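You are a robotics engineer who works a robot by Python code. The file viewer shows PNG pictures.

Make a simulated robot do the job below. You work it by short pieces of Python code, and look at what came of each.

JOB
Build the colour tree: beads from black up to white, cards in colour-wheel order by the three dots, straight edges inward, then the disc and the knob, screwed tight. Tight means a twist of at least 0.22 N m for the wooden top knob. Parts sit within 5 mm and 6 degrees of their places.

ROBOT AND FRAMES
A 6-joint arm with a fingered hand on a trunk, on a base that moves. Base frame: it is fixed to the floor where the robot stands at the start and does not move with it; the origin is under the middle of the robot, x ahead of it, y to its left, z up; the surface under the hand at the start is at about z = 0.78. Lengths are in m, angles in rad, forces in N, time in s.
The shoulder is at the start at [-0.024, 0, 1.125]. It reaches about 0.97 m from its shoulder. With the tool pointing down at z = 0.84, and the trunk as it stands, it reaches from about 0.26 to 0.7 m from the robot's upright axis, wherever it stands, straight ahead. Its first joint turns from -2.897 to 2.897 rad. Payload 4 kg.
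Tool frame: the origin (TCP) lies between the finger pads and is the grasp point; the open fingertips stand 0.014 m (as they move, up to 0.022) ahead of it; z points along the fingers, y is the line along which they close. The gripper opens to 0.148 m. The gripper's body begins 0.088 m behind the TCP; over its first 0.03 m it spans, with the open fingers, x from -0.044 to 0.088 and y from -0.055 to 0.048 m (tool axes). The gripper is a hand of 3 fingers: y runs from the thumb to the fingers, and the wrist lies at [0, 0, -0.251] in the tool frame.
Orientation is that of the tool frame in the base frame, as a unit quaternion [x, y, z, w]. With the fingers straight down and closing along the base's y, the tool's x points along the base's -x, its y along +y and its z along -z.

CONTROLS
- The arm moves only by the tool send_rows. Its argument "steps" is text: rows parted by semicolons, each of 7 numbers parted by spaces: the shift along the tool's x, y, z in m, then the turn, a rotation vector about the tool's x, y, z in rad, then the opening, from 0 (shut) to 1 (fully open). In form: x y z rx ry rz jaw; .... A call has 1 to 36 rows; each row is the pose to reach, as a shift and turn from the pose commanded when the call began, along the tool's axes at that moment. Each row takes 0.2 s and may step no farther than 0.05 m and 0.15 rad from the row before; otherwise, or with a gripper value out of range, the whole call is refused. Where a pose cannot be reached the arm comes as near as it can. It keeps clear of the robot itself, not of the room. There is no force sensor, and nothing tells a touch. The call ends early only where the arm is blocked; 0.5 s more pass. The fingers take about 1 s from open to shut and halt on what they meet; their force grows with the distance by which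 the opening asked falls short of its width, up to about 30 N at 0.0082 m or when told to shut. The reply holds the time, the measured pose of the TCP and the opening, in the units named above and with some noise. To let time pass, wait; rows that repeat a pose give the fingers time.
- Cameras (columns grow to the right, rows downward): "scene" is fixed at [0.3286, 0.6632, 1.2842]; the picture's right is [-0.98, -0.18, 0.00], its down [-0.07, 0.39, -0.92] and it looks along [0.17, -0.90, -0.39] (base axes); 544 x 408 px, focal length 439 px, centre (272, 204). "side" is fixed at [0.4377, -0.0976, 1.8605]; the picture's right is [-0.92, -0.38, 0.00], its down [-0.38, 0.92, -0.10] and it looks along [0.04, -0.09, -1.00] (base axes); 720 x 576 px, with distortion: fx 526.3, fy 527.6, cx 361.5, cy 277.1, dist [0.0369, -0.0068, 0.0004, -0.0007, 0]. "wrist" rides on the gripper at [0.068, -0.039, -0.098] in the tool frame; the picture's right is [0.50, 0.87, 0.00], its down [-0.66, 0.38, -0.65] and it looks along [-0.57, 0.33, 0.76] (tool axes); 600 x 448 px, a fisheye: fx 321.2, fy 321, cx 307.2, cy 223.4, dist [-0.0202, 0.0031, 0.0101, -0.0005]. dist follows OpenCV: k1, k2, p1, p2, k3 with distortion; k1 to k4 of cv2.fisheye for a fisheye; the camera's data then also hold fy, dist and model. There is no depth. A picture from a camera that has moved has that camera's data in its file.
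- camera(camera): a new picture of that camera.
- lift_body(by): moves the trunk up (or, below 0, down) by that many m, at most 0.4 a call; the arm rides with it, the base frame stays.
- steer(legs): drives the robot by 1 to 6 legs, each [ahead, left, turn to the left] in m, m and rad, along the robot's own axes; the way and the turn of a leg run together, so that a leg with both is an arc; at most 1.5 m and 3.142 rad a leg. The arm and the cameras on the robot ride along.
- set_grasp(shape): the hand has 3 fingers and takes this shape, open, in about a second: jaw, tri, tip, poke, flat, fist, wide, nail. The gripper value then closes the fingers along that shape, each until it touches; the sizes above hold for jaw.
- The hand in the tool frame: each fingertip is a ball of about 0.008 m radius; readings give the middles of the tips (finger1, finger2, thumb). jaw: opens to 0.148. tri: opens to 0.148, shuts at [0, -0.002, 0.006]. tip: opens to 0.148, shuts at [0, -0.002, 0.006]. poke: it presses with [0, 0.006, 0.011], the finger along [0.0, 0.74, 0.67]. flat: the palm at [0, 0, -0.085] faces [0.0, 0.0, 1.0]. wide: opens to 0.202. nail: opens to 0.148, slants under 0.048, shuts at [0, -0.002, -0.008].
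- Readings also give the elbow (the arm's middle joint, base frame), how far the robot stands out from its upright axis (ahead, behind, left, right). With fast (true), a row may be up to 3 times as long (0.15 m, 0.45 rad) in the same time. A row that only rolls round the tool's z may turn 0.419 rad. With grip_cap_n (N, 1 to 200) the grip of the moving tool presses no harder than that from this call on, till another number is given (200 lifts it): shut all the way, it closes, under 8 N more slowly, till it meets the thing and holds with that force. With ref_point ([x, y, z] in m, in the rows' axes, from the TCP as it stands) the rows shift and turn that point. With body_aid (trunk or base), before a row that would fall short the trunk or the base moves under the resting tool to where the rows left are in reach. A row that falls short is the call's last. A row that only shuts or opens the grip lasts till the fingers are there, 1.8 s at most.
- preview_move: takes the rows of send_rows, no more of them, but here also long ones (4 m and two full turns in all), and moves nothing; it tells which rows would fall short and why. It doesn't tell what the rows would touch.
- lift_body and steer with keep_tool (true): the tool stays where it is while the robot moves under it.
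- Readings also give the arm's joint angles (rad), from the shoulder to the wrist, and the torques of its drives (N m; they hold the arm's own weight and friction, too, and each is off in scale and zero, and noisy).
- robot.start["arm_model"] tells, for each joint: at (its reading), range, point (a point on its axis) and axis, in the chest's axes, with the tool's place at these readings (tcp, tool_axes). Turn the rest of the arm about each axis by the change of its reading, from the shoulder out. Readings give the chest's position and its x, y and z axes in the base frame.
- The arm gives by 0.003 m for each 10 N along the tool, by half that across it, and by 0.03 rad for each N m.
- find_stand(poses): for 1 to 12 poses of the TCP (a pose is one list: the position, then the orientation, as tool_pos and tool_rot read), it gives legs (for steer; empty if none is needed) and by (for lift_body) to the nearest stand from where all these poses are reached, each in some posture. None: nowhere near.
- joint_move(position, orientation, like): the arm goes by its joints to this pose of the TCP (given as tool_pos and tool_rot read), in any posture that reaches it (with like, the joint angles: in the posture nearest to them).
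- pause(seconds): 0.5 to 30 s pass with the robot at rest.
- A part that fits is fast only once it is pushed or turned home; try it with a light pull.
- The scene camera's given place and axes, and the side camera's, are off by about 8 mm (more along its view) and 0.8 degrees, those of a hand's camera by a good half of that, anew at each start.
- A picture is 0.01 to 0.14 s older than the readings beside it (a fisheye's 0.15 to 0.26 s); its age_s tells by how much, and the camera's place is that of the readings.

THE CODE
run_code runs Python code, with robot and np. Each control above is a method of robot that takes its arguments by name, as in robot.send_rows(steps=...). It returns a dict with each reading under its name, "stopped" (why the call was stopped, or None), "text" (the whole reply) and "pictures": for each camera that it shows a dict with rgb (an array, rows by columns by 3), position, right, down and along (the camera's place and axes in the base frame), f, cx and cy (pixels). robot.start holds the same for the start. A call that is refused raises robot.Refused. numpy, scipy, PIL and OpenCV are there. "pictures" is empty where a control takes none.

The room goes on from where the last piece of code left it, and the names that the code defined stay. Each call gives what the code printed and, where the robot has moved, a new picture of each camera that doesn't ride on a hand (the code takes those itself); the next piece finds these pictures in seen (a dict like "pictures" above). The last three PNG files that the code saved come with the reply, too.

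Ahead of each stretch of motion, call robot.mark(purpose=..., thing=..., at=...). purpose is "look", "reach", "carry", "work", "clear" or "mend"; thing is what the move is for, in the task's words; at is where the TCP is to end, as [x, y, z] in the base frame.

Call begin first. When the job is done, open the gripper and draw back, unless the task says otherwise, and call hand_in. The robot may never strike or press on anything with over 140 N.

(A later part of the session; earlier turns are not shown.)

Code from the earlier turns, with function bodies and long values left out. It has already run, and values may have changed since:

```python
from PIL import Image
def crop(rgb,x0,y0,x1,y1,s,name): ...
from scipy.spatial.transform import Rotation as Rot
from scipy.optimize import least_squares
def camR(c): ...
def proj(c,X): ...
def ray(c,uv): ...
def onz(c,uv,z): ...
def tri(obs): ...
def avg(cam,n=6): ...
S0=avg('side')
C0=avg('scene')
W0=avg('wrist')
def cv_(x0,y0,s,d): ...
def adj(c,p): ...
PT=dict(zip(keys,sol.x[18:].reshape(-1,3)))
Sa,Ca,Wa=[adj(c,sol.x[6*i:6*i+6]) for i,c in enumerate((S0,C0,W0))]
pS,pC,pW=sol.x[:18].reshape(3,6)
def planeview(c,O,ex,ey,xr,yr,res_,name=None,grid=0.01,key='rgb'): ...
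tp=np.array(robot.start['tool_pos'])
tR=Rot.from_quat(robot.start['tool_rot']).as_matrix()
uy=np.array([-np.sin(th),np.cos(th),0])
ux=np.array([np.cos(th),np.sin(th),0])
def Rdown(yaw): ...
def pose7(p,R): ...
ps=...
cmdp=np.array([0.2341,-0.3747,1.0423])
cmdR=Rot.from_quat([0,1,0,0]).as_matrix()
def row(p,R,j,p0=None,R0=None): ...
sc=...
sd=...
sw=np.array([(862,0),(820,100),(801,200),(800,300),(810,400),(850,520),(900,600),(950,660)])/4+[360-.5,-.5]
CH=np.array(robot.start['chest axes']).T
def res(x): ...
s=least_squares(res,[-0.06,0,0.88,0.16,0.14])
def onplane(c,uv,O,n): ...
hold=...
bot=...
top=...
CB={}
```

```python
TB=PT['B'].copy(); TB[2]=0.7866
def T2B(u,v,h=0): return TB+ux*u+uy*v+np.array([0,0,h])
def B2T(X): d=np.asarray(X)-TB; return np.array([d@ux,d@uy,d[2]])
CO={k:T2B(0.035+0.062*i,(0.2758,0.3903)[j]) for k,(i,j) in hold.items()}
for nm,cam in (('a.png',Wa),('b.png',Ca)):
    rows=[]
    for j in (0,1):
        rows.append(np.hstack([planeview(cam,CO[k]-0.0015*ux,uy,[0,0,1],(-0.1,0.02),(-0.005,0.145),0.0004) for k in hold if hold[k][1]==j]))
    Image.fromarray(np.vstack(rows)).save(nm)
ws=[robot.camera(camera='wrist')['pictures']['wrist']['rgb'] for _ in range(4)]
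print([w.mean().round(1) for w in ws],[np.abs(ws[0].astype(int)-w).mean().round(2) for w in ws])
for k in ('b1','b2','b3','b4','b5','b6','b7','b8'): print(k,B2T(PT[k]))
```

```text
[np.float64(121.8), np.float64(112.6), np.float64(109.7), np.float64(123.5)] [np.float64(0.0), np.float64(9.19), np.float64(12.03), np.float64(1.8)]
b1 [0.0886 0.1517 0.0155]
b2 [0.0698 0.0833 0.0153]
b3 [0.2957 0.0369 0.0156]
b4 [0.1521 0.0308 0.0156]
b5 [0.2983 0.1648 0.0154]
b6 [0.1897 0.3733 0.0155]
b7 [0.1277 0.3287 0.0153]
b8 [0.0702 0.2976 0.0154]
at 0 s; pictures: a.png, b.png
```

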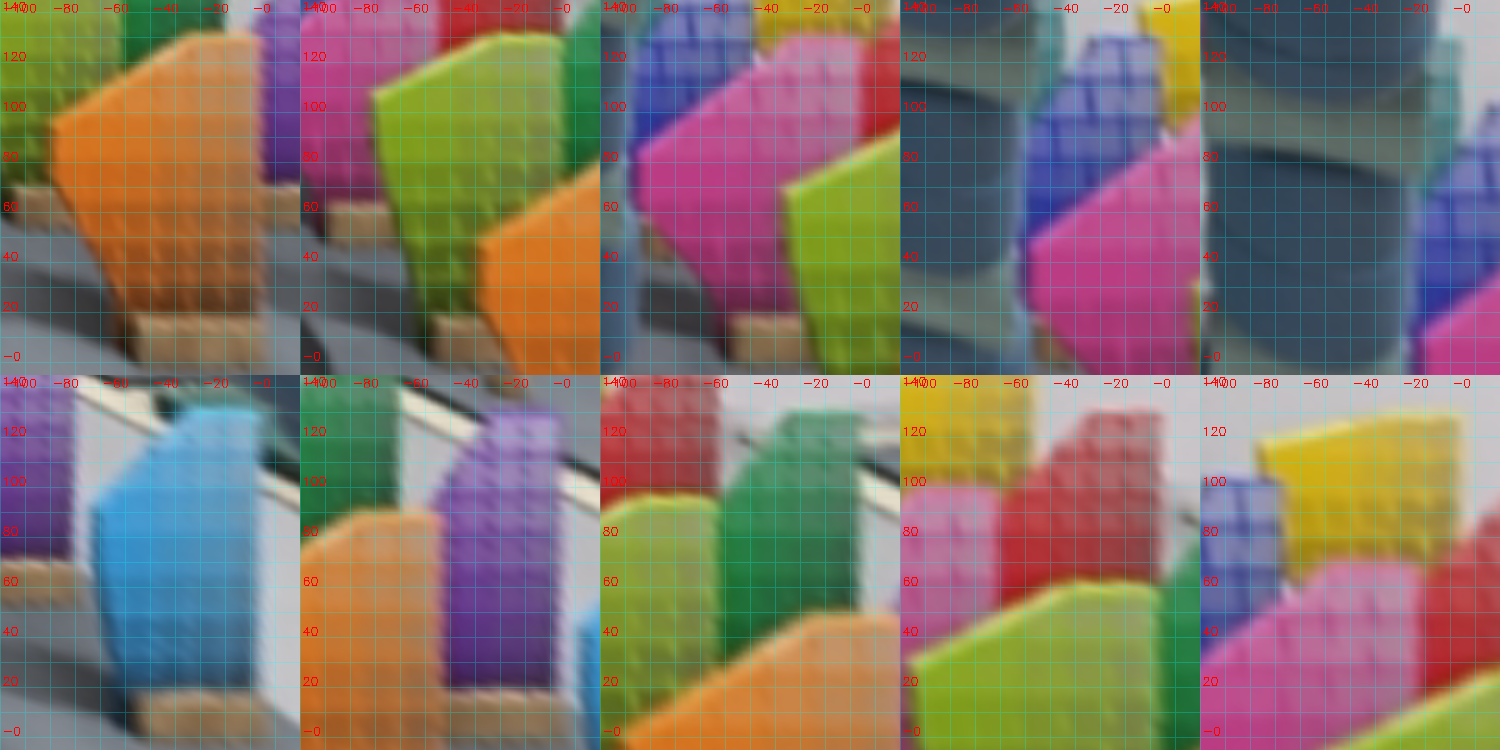

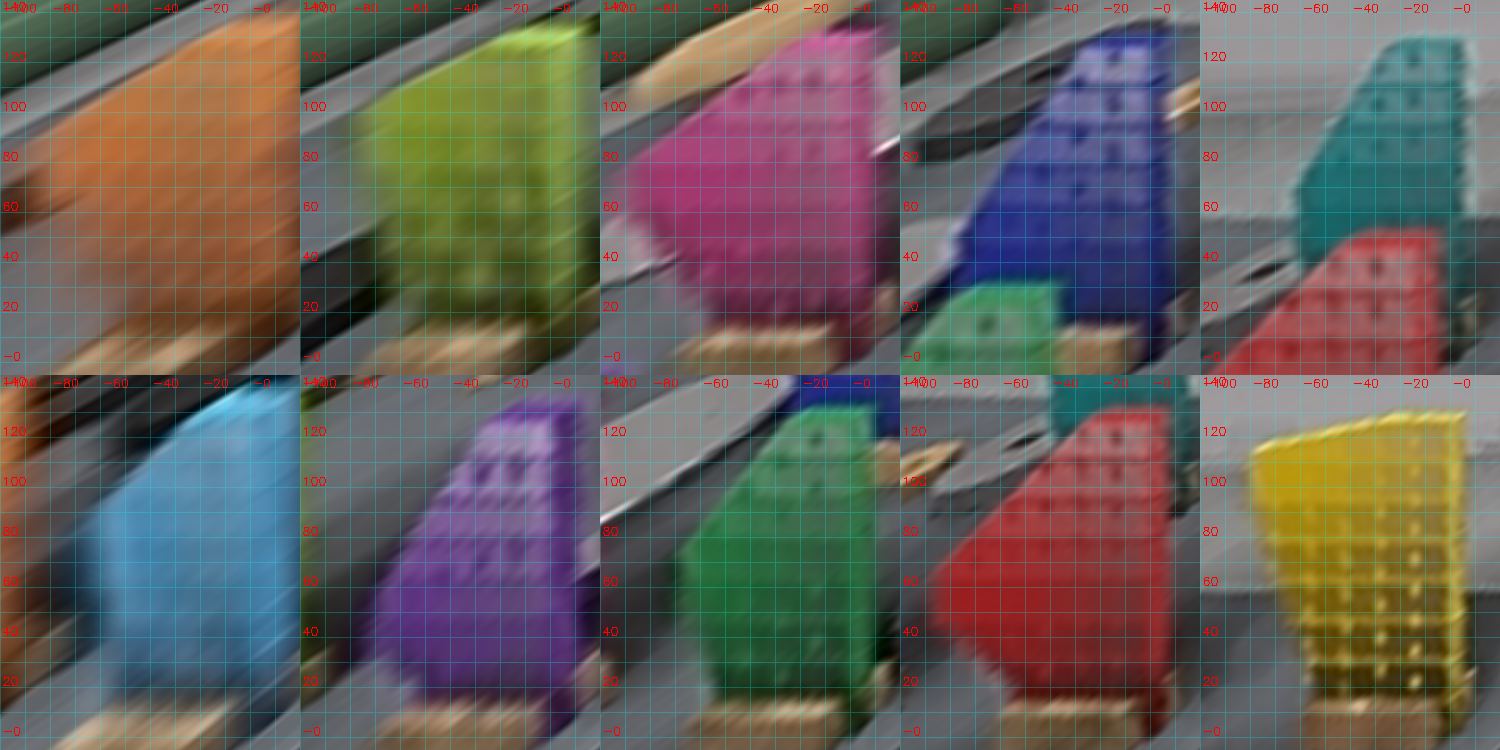

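```python
print(onplane(Ca,sc,[0,0.03,0],np.array([0,1.,0])))
CS={'orange':(84,76,96),'lime':(75,88,107),'pink':(91,62,83),'blue':(80,32,50),'teal':(62,50,70),'sky':(66,74,93),'purple':(72,38,58),'green':(65,55,76),'red':(91,46,67),'yellow':(81,110,117)}
def cpoly(k):
    W,h1,h2=CS[k]; return np.array([(0,0),(56,0),(56,18),(W,h1),(W,h2),(28,130),(0,130)])/1000.
def sd_poly(Q,Pg):
    d=np.full(len(Q),1e9); ins=np.zeros(len(Q),bool)
    for a,b in zip(Pg,np.roll(Pg,-1,0)):
        e=b-a; t=np.clip((Q-a)@e/(e@e),0,1); d=np.minimum(d,np.linalg.norm(Q-a-t[:,None]*e,axis=1))
        if a[1]!=b[1]: ins^=((a[1]>Q[:,1])!=(b[1]>Q[:,1]))&(Q[:,0]<a[0]+(Q[:,1]-a[1])*e[0]/e[1])
    return np.where(ins,-d,d)
def ext(a,b): return np.hypot(np.maximum(a,0),np.maximum(b,0))+np.minimum(np.maximum(a,b),0)
def sd_card(X,k,O,es):
    n=np.cross(es,[0,0,1]); D=X-O; return ext(sd_poly(np.c_[D@es,D[:,2]],cpoly(k)),np.abs(D@n)-0.0015)
def sd_cyl(X,c,r,z0,z1): return ext(np.linalg.norm(X[:,:2]-np.asarray(c)[:2],axis=1)-r,np.abs(X[:,2]-(z0+z1)/2)-(z1-z0)/2)
def sd_box(X,c,ax,h):
    q=np.abs((X-c)@np.array(ax).T)-h; return np.linalg.norm(np.maximum(q,0),axis=1)+np.minimum(q.max(1),0)
BR={f'b{i}':0.029-0.002*i for i in range(1,9)}
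TREE=np.array([0.2925,-0.3202,0.79])
OB={}
for k in hold:
    OB[k]=lambda X,k=k:sd_card(X,k,CO[k],-uy)
    OB['h_'+k]=lambda X,k=k:sd_box(X,CO[k]-uy*0.026+[0,0,0.009],[ux,uy,[0,0,1]],np.array([0.006,0.026,0.009]))
for k in BR: OB[k]=lambda X,k=k:sd_cyl(X,PT[k],BR[k],0.7866,0.802)
pegs=[PT['p1'],PT['p2'],PT['p3'],PT['p4'],[0.550,-0.1845],[0.617,-0.250],[0.681,-0.246]]
for i,p in enumerate(pegs): OB[f'peg{i}']=lambda X,p=p:sd_cyl(X,p,0.0037,0.7866,0.794)
OB['stand']=lambda X:sd_cyl(X,[0.741,-0.173],0.0125,0.7866,0.803)
OB['disc']=lambda X:sd_cyl(X,PT['disc'],0.04,0.794,0.80)
OB['knob']=lambda X:sd_cyl(X,PT['knob'],0.018,0.7866,0.826)
OB['wall']=lambda X:0.833-X[:,0]
OB['rod']=lambda X:sd_cyl(X,TREE,0.004,0.79,0.937)
AZ={'f1':30,'f2':150,'th':270}
def finger_chain(r,zt=None):
    # rough model until measured: three links from the base joint to a tip at radius r
    a=(0.082-r)/0.074; zt=0.006+0.032*a*(1-a) if zt is None else zt
    return np.array([(0.036,-0.088),(0.067-0.020*a,-0.0455+0.008*a),(0.078-0.053*a,-0.013+(zt-0.006)+0.006*a),(r,zt)])
def hand_pts(r,chain=None,box=True):
    Pn=[];Rr=[];L=[]; ch=finger_chain(r) if chain is None else chain
    for f,az in AZ.items():
        e=np.array([np.cos(np.radians(az)),np.sin(np.radians(az)),0])
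        for i in range(3):
            for t in np.linspace(0,1,7):
                q=ch[i]*(1-t)+ch[i+1]*t; Pn.append(e*q[0]+[0,0,q[1]]); Rr.append(0.010 if i<2 else 0.009); L.append(f)
    for z in (-0.086,-0.1,-0.118,-0.136):
        for t in np.linspace(0,2*np.pi,72,endpoint=False):
            c,s=np.cos(t),np.sin(t); k=1/max(abs(c),abs(s)) if box else 1
            Pn.append([0.044*c*k,0.048*s*k,z]); Rr.append(0); L.append('palm')
    for x in np.linspace(-.03,.03,7):
        for y in np.linspace(-.03,.03,7): Pn.append([x,y,-0.085]); Rr.append(0); L.append('palm')
    e=np.array([0.866,-0.5,0])
    for rr,z,R_ in ((0.05,-0.118,0.006),(0.06,-0.118,0.006),(0.076,-0.108,0.016),(0.086,-0.118,0.017)):
        Pn.append(e*rr+[0,0,z]); Rr.append(R_); L.append('cam')
    return np.array(Pn),np.array(Rr),np.array(L)
def clear(p,R,r,skip=(),n=3,chain=None,box=True,obs=None):
    Pn,Rr,L=hand_pts(r,chain,box); X=p+Pn@R.T; out=[]
    for k,f in (obs or OB).items():
        if k in skip: continue
        d=f(X)-Rr; i=d.argmin(); out.append((round(d[i]*1000,1),k,str(L[i])))
    return sorted(out)[:n]
gone=[]
for b in ('b1','b2','b3','b4','b5'):
    gone.append(b); print(b)
    for yd in range(-180,61,10):
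        print('  ',yd,clear(np.r_[PT[b][:2],0.811],Rdown(np.radians(yd)),BR[b]+0.008+0.006,skip=gone,n=2))
```

```text
, 'th')]
   20 [(np.float64(-1.6), 'peg4', 'th'), (np.float64(1.6), 'lime', 'palm')]
   30 [(np.float64(-0.1), 'peg4', 'th'), (np.float64(0.5), 'lime', 'palm')]
   40 [(np.float64(-0.2), 'lime', 'palm'), (np.float64(3.6), 'peg4', 'th')]
   50 [(np.float64(-6.8), 'lime', 'f2'), (np.float64(8.5), 'peg4', 'th')]
   60 [(np.float64(-6.8), 'lime', 'f2'), (np.float64(8.0), 'peg1', 'f1')]
b2
   -180 [(np.float64(-1.6), 'peg2', 'f1'), (np.float64(1.4), 'peg0', 'f2')]
   -170 [(np.float64(-2.9), 'peg0', 'f2'), (np.float64(4.8), 'peg2', 'f1')]
   -160 [(np.float64(-2.6), 'peg0', 'f2'), (np.float64(11.4), 'peg2', 'f1')]
   -150 [(np.float64(2.0), 'peg0', 'f2'), (np.float64(6.5), 'peg1', 'th')]
   -140 [(np.float64(2.4), 'peg1', 'th'), (np.float64(8.3), 'peg0', 'f2')]
   -130 [(np.float64(1.9), 'peg1', 'th'), (np.float64(15.0), 'peg0', 'f2')]
   -120 [(np.float64(5.3), 'peg1', 'th'), (np.float64(10.6), 'peg4', 'f1')]
   -110 [(np.float64(4.2), 'peg4', 'f1'), (np.float64(10.9), 'peg1', 'th')]
   -100 [(np.float64(-1.1), 'peg4', 'f1'), (np.float64(5.8), 'peg2', 'f2')]
   -90 [(np.float64(-2.9), 'peg4', 'f1'), (np.float64(-0.7), 'peg2', 'f2')]
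   -80 [(np.float64(-5.6), 'peg2', 'f2'), (np.float64(0.3), 'peg4', 'f1')]
   -70 [(np.float64(-5.8), 'peg2', 'f2'), (np.float64(6.0), 'peg4', 'f1')]
   -60 [(np.float64(-1.6), 'peg2', 'f2'), (np.float64(1.4), 'peg0', 'th')]
   -50 [(np.float64(-2.9), 'peg0', 'th'), (np.float64(4.8), 'peg2', 'f2')]
   -40 [(np.float64(-2.6), 'peg0', 'th'), (np.float64(11.4), 'peg2', 'f2')]
   -30 [(np.float64(2.0), 'peg0', 'th'), (np.float64(6.5), 'peg1', 'f1')]
   -20 [(np.float64(2.4), 'peg1', 'f1'), (np.float64(8.3), 'peg0', 'th')]
   -10 [(np.float64(1.9), 'peg1', 'f1'), (np.float64(15.0), 'peg0', 'th')]
   0 [(np.float64(5.3), 'peg1', 'f1'), (np.float64(10.6), 'peg4', 'f2')]
   10 [(np.float64(4.2), 'peg4', 'f2'), (np.float64(10.9), 'peg1', 'f1')]
   20 [(np.float64(-1.1), 'peg4', 'f2'), (np.float64(5.8), 'peg2', 'th')]
   30 [(np.float64(-2.9), 'peg4', 'f2'), (np.float64(-0.7), 'peg2', 'th')]
   40 [(np.float64(-5.6), 'peg2', 'th'), (np.float64(0.3), 'peg4', 'f2')]
   50 [(np.float64(-5.8), 'peg2', 'th'), (np.float64(6.0), 'peg4', 'f2')]
   60 [(np.float64(-1.6), 'peg2', 'th'), (np.float64(1.4), 'peg0', 'f1')]
b3
   -180 [(np.float64(-11.9), 'wall', 'cam'), (np.float64(8.3), 'knob', 'f2')]
   -170 [(np.float64(-3.3), 'wall', 'cam'), (np.float64(15.6), 'knob', 'f2')]
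   -160 [(np.float64(7.3), 'wall', 'cam'), (np.float64(20.3), 'stand', 'th')]
   -150 [(np.float64(14.8), 'wall', 'f1'), (np.float64(24.5), 'stand', 'th')]
   -140 [(np.float64(15.0), 'wall', 'palm'), (np.float64(28.8), 'disc', 'th')]
   -130 [(np.float64(14.6), 'wall', 'palm'), (np.float64(27.8), 'disc', 'th')]
   -120 [(np.float64(16.0), 'wall', 'palm'), (np.float64(21.3), 'knob', 'th')]
   -110 [(np.float64(13.3), 'knob', 'th'), (np.float64(19.5), 'wall', 'palm')]
   -100 [(np.float64(6.4), 'knob', 'th'), (np.float64(20.3), 'peg6', 'th')]
   -90 [(np.float64(1.7), 'knob', 'th'), (np.float64(21.3), 'peg6', 'th')]
   -80 [(np.float64(0.3), 'knob', 'th'), (np.float64(24.7), 'wall', 'palm')]
   -70 [(np.float64(2.8), 'knob', 'th'), (np.float64(19.5), 'wall', 'palm')]
   -60 [(np.float64(8.3), 'knob', 'th'), (np.float64(16.0), 'wall', 'palm')]
   -50 [(np.float64(14.6), 'wall', 'palm'), (np.float64(15.6), 'knob', 'th')]
   -40 [(np.float64(15.0), 'wall', 'palm'), (np.float64(20.3), 'stand', 'f1')]
   -30 [(np.float64(14.8), 'wall', 'f2'), (np.float64(24.5), 'stand', 'f1')]
   -20 [(np.float64(15.6), 'wall', 'f2'), (np.float64(28.8), 'disc', 'f1')]
   -10 [(np.float64(18.1), 'wall', 'f2'), (np.float64(27.8), 'disc', 'f1')]
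   0 [(np.float64(21.3), 'knob', 'f1'), (np.float64(22.1), 'wall', 'f2')]
   10 [(np.float64(13.3), 'knob', 'f1'), (np.float64(22.1), 'peg6', 'f1')]
   20 [(np.float64(6.4), 'knob', 'f1'), (np.float64(20.3), 'peg6', 'f1')]
   30 [(np.float64(1.7), 'knob', 'f1'), (np.float64(17.5), 'wall', 'palm')]
   40 [(np.float64(0.3), 'knob', 'f1'), (np.float64(15.0), 'wall', 'palm')]
   50 [(np.float64(2.8), 'knob', 'f1'), (np.float64(14.6), 'wall', 'palm')]
   60 [(np.float64(8.3), 'knob', 'f1'), (np.float64(16.0), 'wall', 'palm')]
b4
   -180 [(np.float64(2.1), 'peg5', 'th'), (np.float64(9.7), 'knob', 'f1')]
   -170 [(np.float64(1.8), 'knob', 'f1'), (np.float64(5.3), 'peg5', 'th')]
   -160 [(np.float64(-4.7), 'knob', 'f1'), (np.float64(9.0), 'peg5', 'th')]
   -150 [(np.float64(-8.5), 'knob', 'f1'), (np.float64(12.9), 'peg5', 'th')]
   -140 [(np.float64(-7.7), 'knob', 'f1'), (np.float64(16.9), 'peg5', 'th')]
   -130 [(np.float64(-2.7), 'knob', 'f1'), (np.float64(15.9), 'peg5', 'f1')]
   -120 [(np.float64(4.4), 'knob', 'f1'), (np.float64(11.9), 'peg2', 'th')]
   -110 [(np.float64(7.9), 'peg5', 'f1'), (np.float64(9.9), 'peg2', 'th')]
   -100 [(np.float64(4.4), 'peg5', 'f1'), (np.float64(10.7), 'peg2', 'th')]
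   -90 [(np.float64(1.5), 'peg5', 'f1'), (np.float64(14.1), 'peg2', 'th')]
   -80 [(np.float64(-0.1), 'peg5', 'f1'), (np.float64(15.9), 'disc', 'f1')]
   -70 [(np.float64(0.2), 'peg5', 'f1'), (np.float64(17.9), 'knob', 'f2')]
   -60 [(np.float64(2.1), 'peg5', 'f1'), (np.float64(9.7), 'knob', 'f2')]
   -50 [(np.float64(1.8), 'knob', 'f2'), (np.float64(5.3), 'peg5', 'f1')]
   -40 [(np.float64(-4.7), 'knob', 'f2'), (np.float64(9.0), 'peg5', 'f1')]
   -30 [(np.float64(-8.5), 'knob', 'f2'), (np.float64(12.9), 'peg5', 'f1')]
   -20 [(np.float64(-7.7), 'knob', 'f2'), (np.float64(16.9), 'peg5', 'f1')]
   -10 [(np.float64(-2.7), 'knob', 'f2'), (np.float64(15.9), 'peg5', 'f2')]
   0 [(np.float64(4.4), 'knob', 'f2'), (np.float64(11.9), 'peg2', 'f1')]
   10 [(np.float64(7.9), 'peg5', 'f2'), (np.float64(9.9), 'peg2', 'f1')]
   20 [(np.float64(4.4), 'peg5', 'f2'), (np.float64(10.7), 'peg2', 'f1')]
   30 [(np.float64(1.5), 'peg5', 'f2'), (np.float64(14.1), 'peg2', 'f1')]
   40 [(np.float64(-0.1), 'peg5', 'f2'), (np.float64(15.9), 'disc', 'f2')]
   50 [(np.float64(0.2), 'peg5', 'f2'), (np.float64(17.9), 'knob', 'th')]
   60 [(np.float64(2.1), 'peg5', 'f2'), (np.float64(9.7), 'knob', 'th')]
b5
   -180 [(np.float64(-6.2), 'wall', 'cam'), (np.float64(7.0), 'teal', 'th')]
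   -170 [(np.float64(-2.1), 'teal', 'th'), (np.float64(2.4), 'wall', 'cam')]
   -160 [(np.float64(-11.3), 'teal', 'th'), (np.float64(1.5), 'stand', 'f2')]
   -150 [(np.float64(-4.7), 'stand', 'f2'), (np.float64(-3.4), 'teal', 'th')]
   -140 [(np.float64(-9.1), 'stand', 'f2'), (np.float64(5.4), 'teal', 'th')]
   -130 [(np.float64(-11.7), 'stand', 'f2'), (np.float64(11.3), 'teal', 'palm')]
   -120 [(np.float64(-10.1), 'stand', 'f2'), (np.float64(4.1), 'teal', 'cam')]
   -110 [(np.float64(-6.6), 'teal', 'cam'), (np.float64(-6.1), 'stand', 'f2')]
   -100 [(np.float64(-5.1), 'teal', 'cam'), (np.float64(0.0), 'stand', 'f2')]
   -90 [(np.float64(6.0), 'teal', 'cam'), (np.float64(6.3), 'stand', 'f2')]
   -80 [(np.float64(12.1), 'stand', 'f2'), (np.float64(14.0), 'blue', 'cam')]
   -70 [(np.float64(12.5), 'disc', 'th'), (np.float64(12.8), 'blue', 'cam')]
   -60 [(np.float64(7.0), 'teal', 'f1'), (np.float64(11.7), 'disc', 'th')]
   -50 [(np.float64(-2.1), 'teal', 'f1'), (np.float64(7.7), 'stand', 'th')]
   -40 [(np.float64(-11.3), 'teal', 'f1'), (np.float64(1.5), 'stand', 'th')]
   -30 [(np.float64(-4.7), 'stand', 'th'), (np.float64(-3.4), 'teal', 'f1')]
   -20 [(np.float64(-9.1), 'stand', 'th'), (np.float64(5.4), 'teal', 'f1')]
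   -10 [(np.float64(-11.7), 'stand', 'th'), (np.float64(14.1), 'teal', 'f1')]
   0 [(np.float64(-10.1), 'stand', 'th'), (np.float64(19.7), 'teal', 'palm')]
   10 [(np.float64(-6.1), 'stand', 'th'), (np.float64(20.9), 'blue', 'f1')]
   20 [(np.float64(0.0), 'stand', 'th'), (np.float64(21.9), 'teal', 'palm')]
   30 [(np.float64(6.3), 'stand', 'th'), (np.float64(19.5), 'disc', 'f1')]
   40 [(np.float64(12.1), 'stand', 'th'), (np.float64(15.2), 'disc', 'f1')]
   50 [(np.float64(11.3), 'teal', 'palm'), (np.float64(12.5), 'disc', 'f1')]
   60 [(np.float64(7.0), 'teal', 'f2'), (np.float64(11.7), 'disc', 'f1')]
at 0 s; pictures: none, as the robot has not moved
```

```python
print(onplane(Ca,sc,[0,0.03,0],np.array([0,1.,0]))[:,[0,2]].round(3).tolist())
_clear=clear
def clear(*a,**k): return [(float(d),o,l) for d,o,l in _clear(*a,**k)]
for yd in range(-70,11,5):
    print(yd,clear(np.r_[PT['b1'][:2],0.811],Rdown(np.radians(yd)),0.027+0.014,skip=['b1'],n=3))
```

```text
[[0.079, 0.95], [0.093, 0.923], [0.099, 0.892], [0.097, 0.857], [0.087, 0.822], [0.072, 0.791], [0.047, 0.752], [0.025, 0.73], [0.0, 0.712], [-0.023, 0.703]]
-70 [(-6.8, 'lime', 'f1'), (8.5, 'peg4', 'f2'), (8.7, 'orange', 'cam')]
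-65 [(-10.1, 'lime', 'f1'), (8.8, 'peg1', 'th'), (11.1, 'peg4', 'f2')]
-60 [(-6.8, 'lime', 'f1'), (8.0, 'peg1', 'th'), (13.7, 'peg4', 'f2')]
-55 [(-1.9, 'lime', 'f1'), (8.1, 'peg1', 'th'), (15.1, 'h_lime', 'f1')]
-50 [(0.4, 'lime', 'palm'), (9.1, 'peg1', 'th'), (11.5, 'b2', 'th')]
-45 [(-0.2, 'lime', 'palm'), (7.8, 'b2', 'th'), (11.0, 'peg1', 'th')]
-40 [(0.4, 'lime', 'palm'), (4.3, 'b2', 'th'), (13.4, 'peg1', 'th')]
-35 [(0.9, 'lime', 'palm'), (1.1, 'b2', 'th'), (16.3, 'peg1', 'th')]
-30 [(-1.7, 'b2', 'th'), (1.6, 'lime', 'palm'), (17.4, 'orange', 'f1')]
-25 [(-3.8, 'b2', 'th'), (2.5, 'lime', 'palm'), (13.1, 'orange', 'f1')]
-20 [(-5.4, 'b2', 'th'), (3.2, 'lime', 'palm'), (9.0, 'orange', 'f1')]
-15 [(-6.4, 'b2', 'th'), (3.6, 'lime', 'palm'), (5.5, 'orange', 'f1')]
-10 [(-6.5, 'b2', 'th'), (3.1, 'orange', 'f1'), (3.7, 'lime', 'palm')]
-5 [(-5.8, 'b2', 'th'), (2.5, 'orange', 'f1'), (3.8, 'lime', 'palm')]
0 [(-4.4, 'b2', 'th'), (3.7, 'lime', 'palm'), (3.9, 'orange', 'f1')]
5 [(-2.5, 'b2', 'th'), (1.8, 'peg4', 'th'), (3.5, 'lime', 'palm')]
10 [(0.1, 'b2', 'th'), (0.1, 'peg4', 'th'), (3.0, 'lime', 'palm')]
at 0 s; pictures: none, as the robot has not moved
```

```python
def q2R(q): return Rot.from_rotvec([q[4],q[5],0]).as_matrix()@Rdown(q[3])
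def R2q(p,R,jaw,yawref=0):
    z=-R[:,2]; ax=np.cross([0,0,1],z); s=np.linalg.norm(ax); rv=ax/s*np.arcsin(min(s,1)) if s>1e-9 else np.zeros(3)
    R0=Rot.from_rotvec(-rv).as_matrix()@R; yaw=np.arctan2(-R0[0,1],R0[1,1]); yaw=yawref+(yaw-yawref+np.pi)%(2*np.pi)-np.pi
    return np.array([*p,yaw,rv[0],rv[1],jaw])
def mq(r): return R2q(r['tool_pos'],Rot.from_quat(r['tool_rot']).as_matrix(),r['grip_width']/0.148,Q[3])
def Qd(p,yaw_deg,jaw,tilt=(0,0)): return np.array([*p,np.radians(yaw_deg),*np.radians(tilt),jaw],float)
def lean(az_deg,deg): # tilt that moves the wrist toward azimuth az
    a=np.radians(az_deg); return np.array([-np.sin(a),np.cos(a)])*deg
def plan(q0,wps,v=0.21,w=0.68,acc=0.45,blend=0.04,vs=None):
    W=[np.array(q0,float)]+[np.array(x,float) for x in wps]; n=len(W)-1
    vs=[v]*n if vs is None else vs; bl=blend if hasattr(blend,'__len__') else [blend]*(n-1)
    def L(a,b): return max(np.linalg.norm(b[:3]-a[:3]),np.linalg.norm(b[3:6]-a[3:6])*v/w,abs(b[6]-a[6])*0.15,1e-6)
    D=[W[0]];V=[vs[0]]; cur=W[0]
    for i in range(1,n+1):
        if i<n:
            l1=max(np.linalg.norm(W[i][:3]-W[i-1][:3]),1e-6); l2=max(np.linalg.norm(W[i+1][:3]-W[i][:3]),1e-6)
            a=W[i]+(W[i-1]-W[i])*min(bl[i-1]/l1,0.5 if i>1 else 0.9); b=W[i]+(W[i+1]-W[i])*min(bl[i-1]/l2,0.5 if i<n-1 else 0.9)
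        else: a=W[i]
        for t in np.linspace(0,1,81)[1:]: D.append(cur*(1-t)+a*t); V.append(vs[i-1])
        if i<n:
            for t in np.linspace(0,1,41)[1:]: D.append((1-t)**2*a+2*t*(1-t)*W[i]+t*t*b); V.append(vs[i-1]*(1-t)+vs[i]*t)
            cur=b
    D=np.array(D); V=np.array(V); ds=np.array([L(a,b) for a,b in zip(D[:-1],D[1:])])
    V[0]=V[-1]=0.008
    for i in range(1,len(V)): V[i]=min(V[i],np.sqrt(V[i-1]**2+2*acc*ds[i-1]))
    for i in range(len(V)-2,-1,-1): V[i]=min(V[i],np.sqrt(V[i+1]**2+2*acc*ds[i]))
    T=np.r_[0,np.cumsum(ds/((V[1:]+V[:-1])/2))]; N=max(1,int(np.ceil(T[-1]/0.2)))
    ts=np.linspace(0,T[-1],N+1)[1:]
    return np.stack([np.interp(ts,T,D[:,j]) for j in range(7)],1)
def rows(qs,q0):
    R0=q2R(q0); out=[]; prev=np.zeros(3)
    for q in qs:
        d=R0.T@(q[:3]-q0[:3]); rv=Rot.from_matrix(R0.T@q2R(q)).as_rotvec(); a=np.linalg.norm(rv)
        if a>1e-6:
            alt=rv*(1-2*np.pi/a)
            if np.linalg.norm(alt-prev)<np.linalg.norm(rv-prev): rv=alt
        prev=rv; out.append(' '.join(f'{x:.6f}' for x in [*d,*rv,min(1,max(0,q[6]))]))
    return '; '.join(out)
LOG=[]
def show(r):
    m=mq(r); e=m-Q
    print(f"t={r['time']} pos={m[:3].round(4)} yaw={np.degrees(m[3]):.1f} tilt={np.degrees(m[4:6]).round(1)} err_mm={(e[:3]*1000).round(1)} w={r['grip_width']} stop={r['stopped']}")
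    print('   tips',r['fingertips'],'j',r['joint angles'],'tq',r['joint torques'])
def send(qs,quiet=False,**kw):
    global Q,RD
    qs=np.atleast_2d(qs)
    for i in range(0,len(qs),36):
        c=qs[i:i+36]; RD=robot.send_rows(steps=rows(c,Q),**kw); Q=c[-1].copy(); LOG.append((Q.copy(),{k:v for k,v in RD.items() if k!='pictures'}))
        if RD['stopped']: print('STOPPED',RD['text']); show(RD); raise RuntimeError('stopped')
    if not quiet: show(RD)
    return RD
def pv(qs): return robot.preview_move(steps=rows(np.atleast_2d(qs)[:36],Q))['text'].split('\n')[0]
robot.mark(purpose='reach',thing='black bead',at=[0.539,-0.156,0.811])
RD=robot.steer(legs=[[0.04,-0.12,0]]); print(RD['text'])
```

```text
time: 2.0
tool_pos: [0.273, -0.4926, 1.0424]
tool_rot: [0.001, 1.0, 0.0, 0.0]
grip_width: 0.148
shape: jaw
fingertips: [[0.0713, 0.0403, 0.0064], [-0.071, 0.0411, 0.0064], [-0.0001, -0.0822, 0.006]]
joint angles: [1.014, 0.248, 0.0, 1.89, 0.14, 0.937, -2.663]
joint torques: [2.1, -13.82, -1.06, -6.88, 0.21, 0.13, 0.09]
elbow: [0.1314, -0.2278, 1.4647]
trunk travel left (down, up): [-0.275, 0.042]
robot x, y, heading: [0.0379, -0.1202, -0.0]
stands out: [0.316, 0.278, 0.354, 0.465]
chest position: [-0.014, -0.1182, 1.131]
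chest axes: [[0.9912, 0.0001, -0.1324], [0.0, 1.0, 0.0004], [0.1324, -0.0004, 0.9912]]
at 2 s; pictures: scene, side
```

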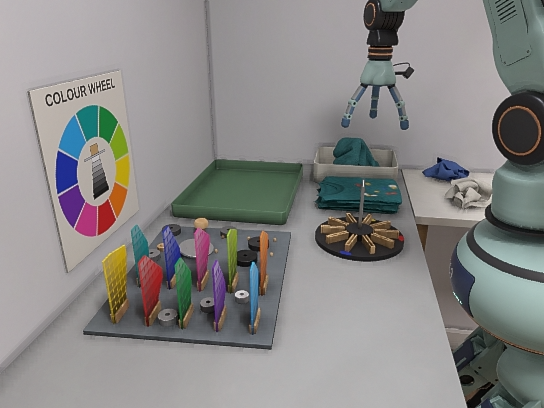

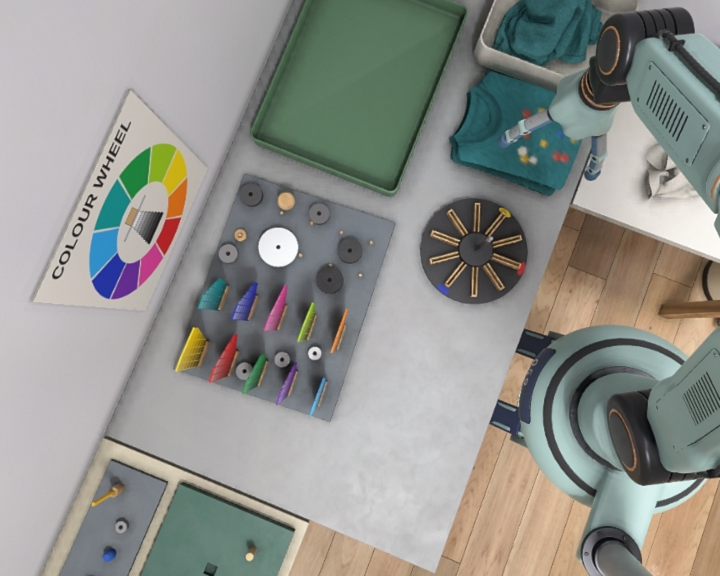

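```python
def snap(name=None,n=4):
    ps=[robot.camera(camera='wrist')['pictures']['wrist'] for _ in range(n)]
    c=dict(ps[-1]); c['rgbf']=np.mean([p['rgb'].astype(float) for p in ps],0); c['rgb']=c['rgbf'].round().astype(np.uint8)
    c['rd']={k:v for k,v in RD.items() if k!='pictures'}; c['Q']=Q.copy(); c['spread']=np.ptp([p['position'] for p in ps],axis=0)
    if name: WV[name]=c
    return c
WV={'w0':W0}; W0['rd']={k:v for k,v in robot.start.items() if k!='pictures'}
Q=np.array([0.273,-0.4926,1.0424,0,0,0,1.0])
c=snap('w1'); S1=avg('side'); C1=avg('scene')
print(c['position'],c['spread'])
def jaw_for(r): return (r-0.008)/0.074
def pathclear(qs,skip=(),box=True,n=2):
    out=[]
    for a,b in zip(np.vstack([Q,qs[:-1]]),qs):
        for t in (0.33,0.66,1):
            q=a*(1-t)+b*t; out+=clear(q[:3],q2R(q),0.008+0.074*q[6],skip=skip,n=n,box=box)
    best={}
    for d,o,l in sorted(out): best.setdefault(o,(d,o,l))
    return list(best.values())[:4]
j=jaw_for(0.043)
hv=Qd([0.539,-0.166,0.875],-45,j,lean(-90,3))
qs=plan(Q,[Qd([0.50,-0.23,0.96],-40,j,lean(-90,2)),hv],blend=0.08)
print(len(qs),pathclear(qs),pv(qs))
send(qs); c=snap('b1h'); crop(c['rgb'],0,0,600,448,2,'a.png')
```

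```text
[ 0.2045 -0.5325  1.1406] [0. 0. 0.]
14 [(10.2, 'lime', 'f1'), (27.0, 'orange', 'f1'), (58.0, 'rod', 'f1'), (167.9, 'b2', 'f2')] every row is in reach
t=5.2 pos=[ 0.5395 -0.1656  0.8745] yaw=-44.8 tilt=[ 2.9 -0.1] err_mm=[ 0.5  0.4 -0.5] w=0.0686 stop=None
   tips [[0.0373, 0.0214, 0.0062], [-0.0364, 0.0212, 0.0063], [0.0, -0.043, 0.0063]] j [0.117, 0.62, 0.0, 1.724, 0.11, 0.675, -0.99] tq [1.42, -20.41, -0.7, -5.47, 0.32, 0.06, 0.07]
at 5 s; pictures: scene, side, a.png
```

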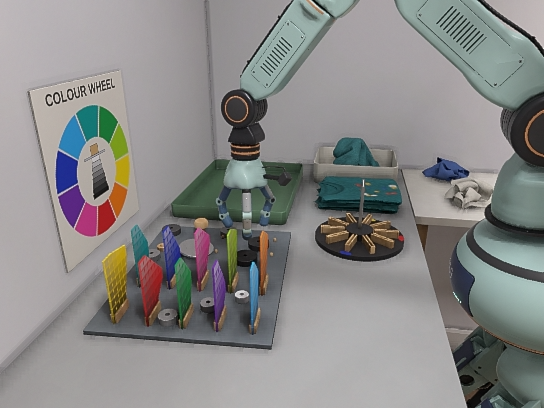

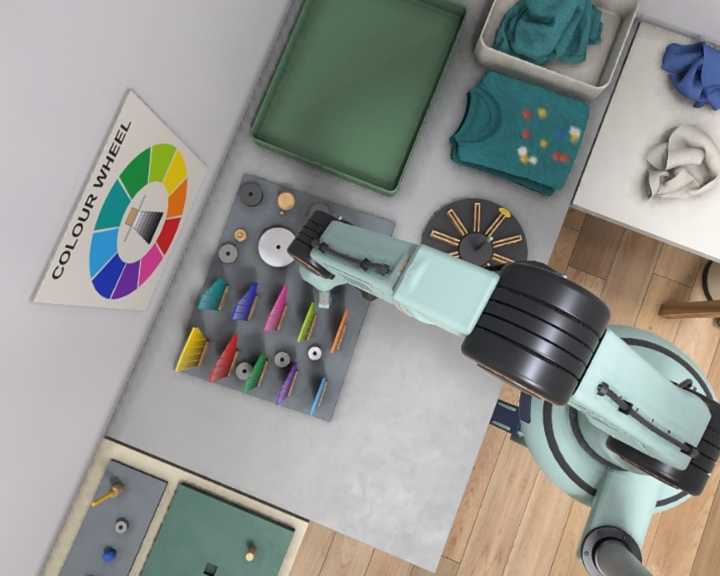

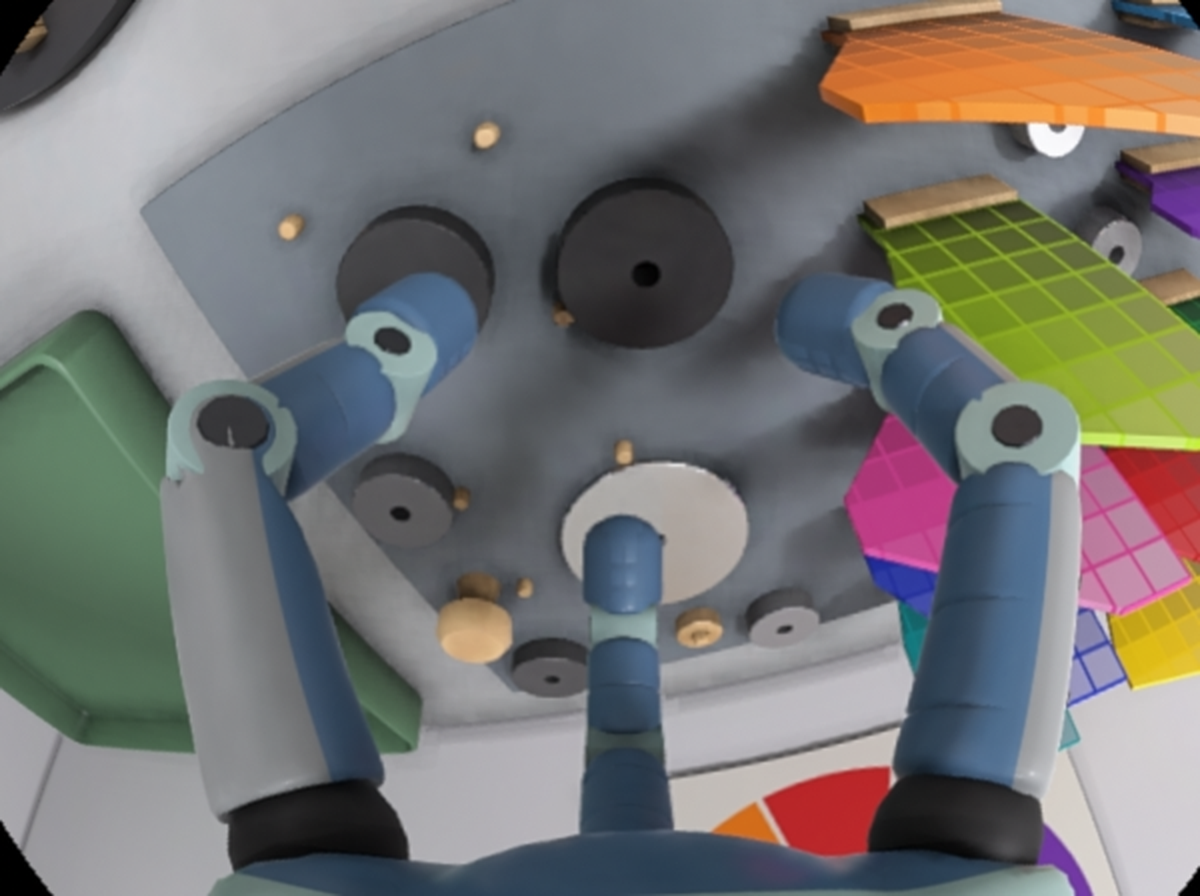

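```python
def toolcam(c):
    rd=c['rd']; R=Rot.from_quat(rd['tool_rot']).as_matrix(); p=np.array(rd['tool_pos'])
    return R.T@(c['position']-p), camR(c)@R
for k in WV: a,b=toolcam(WV[k]); print(k,a,b.ravel())
CT=dict(W0); CT['position']=np.array([0.068,-0.039,-0.098]); 
cr=np.array([0.5,0.8660,0]); ca=np.array([-0.567,0.3274,0.756]); ca/=np.linalg.norm(ca); CT['right'],CT['down'],CT['along']=cr,np.cross(ca,cr),ca
for lab,pts in (('open',dict(f1=[(1053,427),(1014,279)],th=[(207,422),(233,276)])),('43',dict(f1=[(1017,426),(895,316)],th=[(232,423),(391,340)]))):
    for f,pp in pts.items():
        az=np.radians(AZ[f]); e=np.array([np.cos(az),np.sin(az),0]); n=np.cross(e,[0,0,1]); n*=np.sign(n@CT['position'])
        X=onplane(CT,np.array(pp)/2-.5,n*0.009,n); print(lab,f,np.c_[X@e,X[:,2]].round(4).tolist())
C2=avg('scene'); crop(C2['rgb'],205,140,305,270,8,'b.png')
```

```text
w0 [ 0.0691 -0.0391 -0.0979] [ 0.5011  0.8654  0.0004 -0.6542  0.3792 -0.6544 -0.5665  0.3277  0.7562]
w1 [ 0.0684 -0.04   -0.0982] [ 0.5011  0.8654 -0.0001 -0.6548  0.3791 -0.6538 -0.5658  0.3277  0.7566]
b1h [ 0.068  -0.0398 -0.0988] [ 0.5003  0.8659 -0.0016 -0.6568  0.3783 -0.6523 -0.5642  0.3274  0.758 ]
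open f1 [[0.0639, -0.0497], [0.0743, -0.0208]]
open th [[0.0608, -0.0469], [0.0723, -0.0182]]
43 f1 [[0.0601, -0.0472], [0.0544, -0.0174]]
43 th [[0.058, -0.0454], [0.0445, -0.017]]
at 5 s; pictures: b.png
```

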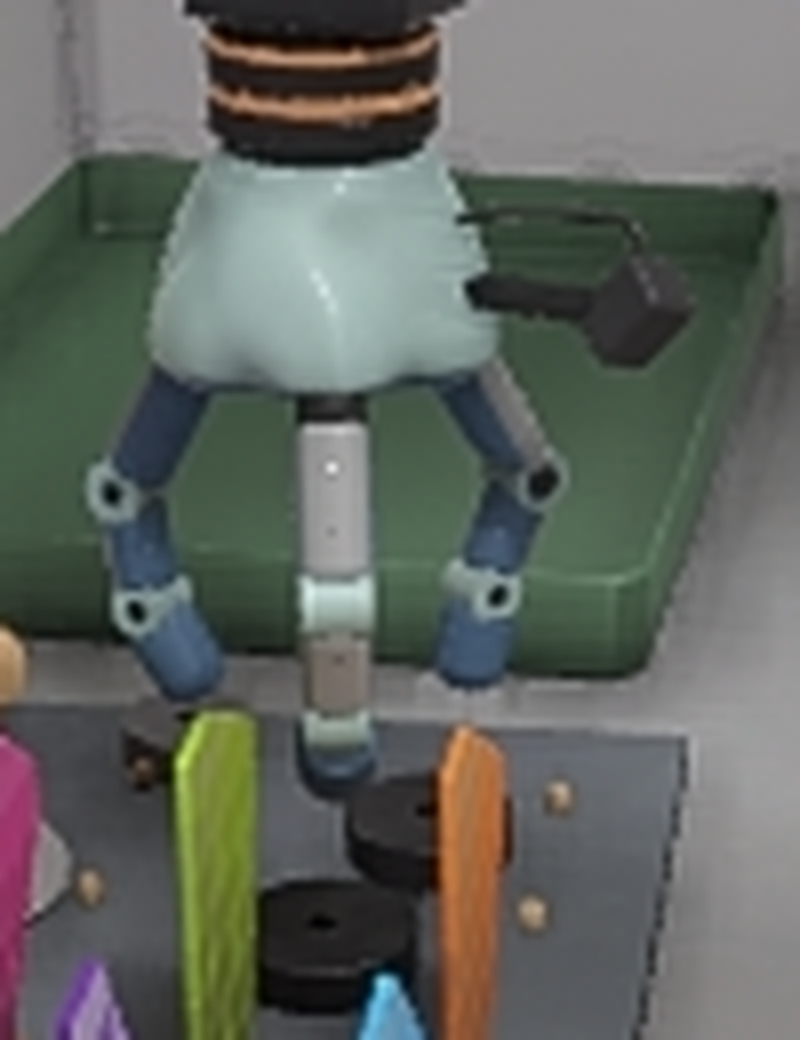

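```python
from scipy.ndimage import map_coordinates, gaussian_filter, gaussian_filter1d
def gray(c): 
    if 'g' not in c: c['g']=c['rgbf'].mean(2)
    return c['g']
def edges(c,X,Nn,half=3.0,sign=0,img=None,thr=1.0):
    # X: 3D points on an edge, Nn: 3D outward normals. returns subpixel edge points and strengths
    g=gray(c) if img is None else img
    uv=proj(c,X); n=proj(c,X+Nn*1e-4)-uv; n/=np.linalg.norm(n,axis=1)[:,None]
    ts=np.arange(-half-1,half+1.01,0.125); pts=uv[:,None]+n[:,None]*ts[None,:,None]
    t_=np.c_[-n[:,1],n[:,0]]
    pr=sum(map_coordinates(g,[pts[...,1]+k*t_[:,1:2],pts[...,0]+k*t_[:,0:1]],order=3,mode='nearest') for k in (-.5,0,.5))/3
    d=gaussian_filter1d(pr,4,axis=1,order=1)*8; s=np.abs(d) if sign==0 else d*sign
    s2=s.copy(); s2[:,np.abs(ts)>half]=-1e9; i=s2.argmax(1); st=s[np.arange(len(i)),i]
    ok=(st>thr)&(np.abs(ts[i])<half-0.1)&(uv[:,0]>3)&(uv[:,0]<g.shape[1]-4)&(uv[:,1]>3)&(uv[:,1]<g.shape[0]-4)
    return uv+n*ts[i][:,None],st,ok
def circ(cn,r,n=60,ax=None):
    t=np.linspace(0,2*np.pi,n,endpoint=False); E=np.c_[np.cos(t),np.sin(t),0*t]
    if ax is not None: E=E@Rot.from_rotvec([ax[0],ax[1],0]).as_matrix().T
    return np.asarray(cn)+r*E,E
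def fitcirc(c,cn,r,half=3,sign=0,thr=1,it=3,sel=None):
    cn=np.array(cn,float)
    for _ in range(it):
        X,E=circ(cn,r); uv,st,ok=edges(c,X,E,half,sign,thr=thr)
        if sel is not None: ok&=sel(E)
        Y=onz(c,uv[ok],cn[2])[:,:2]
        s=least_squares(lambda x:np.linalg.norm(Y-x[:2],axis=1)-x[2],[*cn[:2],r],loss='cauchy',f_scale=0.0002)
        cn[:2]=s.x[:2]; r=s.x[2]; half=max(1.5,half*0.6)
    return cn,r,float(np.median(np.abs(s.fun))),uv[ok]
c=adj(WV['b1h'],pW)
for k,uv in dict(b1=(646,273),b4=(400,513),b3=(552,679),b5=(785,629),b7=(1117,253)).items():
    X=onz(c,np.array(uv)/2-.5,0.802)[0]; f=fitcirc(c,X,0.0043,sign=1); print(k,f[:3],(f[0]-PT[k])*1000)
print(fitcirc(c,onz(c,np.array((646,273))/2-.5,0.802)[0],0.027,half=2)[:3])
crop(c['rgb'],270,80,380,190,9,'a.png')
crop(WV['w1']['rgb'],0,0,600,448,2,'b.png')
crop(W0['rgb'],310,170,345,215,20,'c.png')
```

```text
b1 (array([ 0.5436, -0.1534,  0.802 ]), np.float64(0.004165646753912309), 6.95649478902145e-05) [ 4.2441  2.446  -0.1105]
b4 (array([ 0.6136, -0.2693,  0.802 ]), np.float64(0.004042485435954964), 0.00011508720856426855) [ 3.185   3.0893 -0.1716]
b3 (array([ 0.7555, -0.2536,  0.802 ]), np.float64(0.0039228632317018395), 1.4727845270637308e-05) [ 2.1222  3.4258 -0.2088]
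b5 (array([ 0.7504, -0.1267,  0.802 ]), np.float64(0.0038719203213580184), 0.0001224938563034754) [2.5795 2.4746 0.0001]
b7 (array([0.5702, 0.0252, 0.802 ]), np.float64(0.004076903602849607), 0.00011722372827564342) [3.3511 1.8853 0.1348]
(array([ 0.5435, -0.1531,  0.802 ]), np.float64(0.02631309635331174), 0.0001478342108435452)
at 5 s; pictures: a.png, b.png, c.png
```

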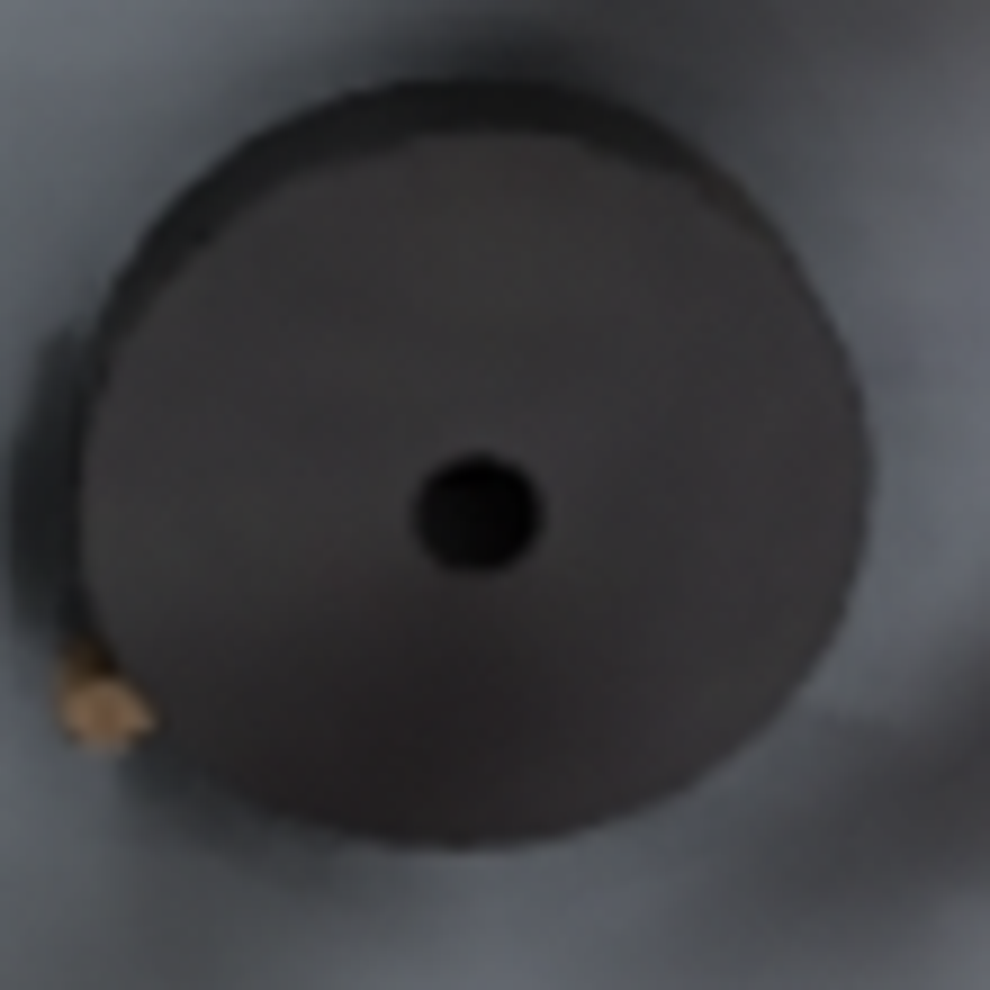

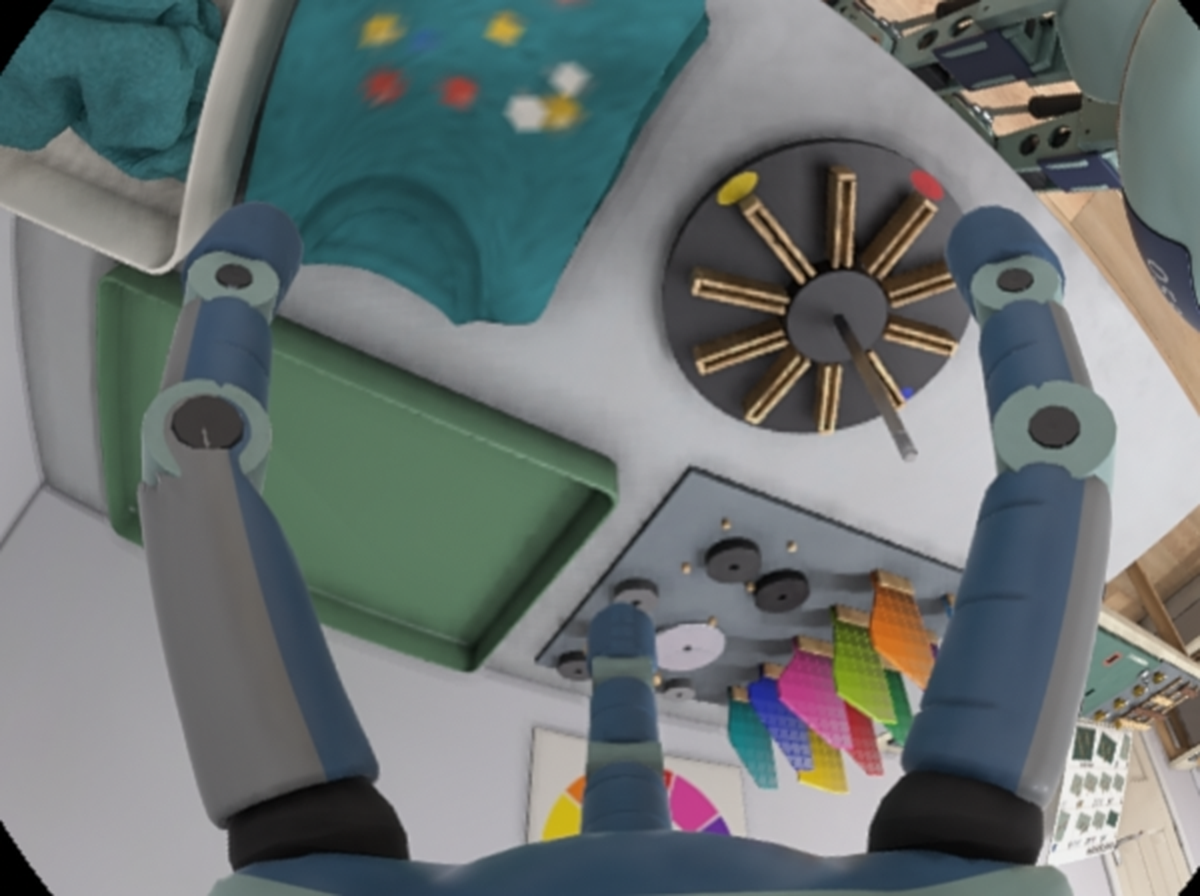

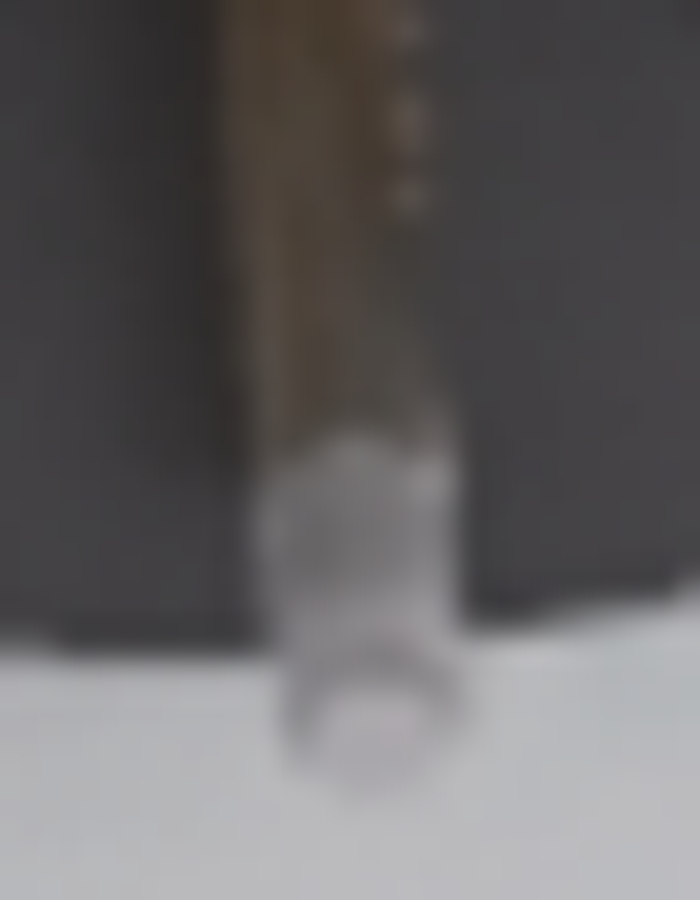

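```python
a=planeview(Wa,[TREE[0],TREE[1],0.8097],[1,0,0],[0,1,0],(-0.115,0.115),(-0.115,0.115),0.0003)
b=planeview(adj(WV['w1'],pW),[TREE[0],TREE[1],0.8097],[1,0,0],[0,1,0],(-0.115,0.115),(-0.115,0.115),0.0003)
Image.fromarray(np.hstack([a,b])).save('a.png')
crop(WV['w1']['rgb'],255,225,490,400,6,'b.png')
crop(WV['b1h']['rgb'],200,210,420,360,6,'c.png')
```

```text
at 5 s; pictures: a.png, b.png, c.png
```

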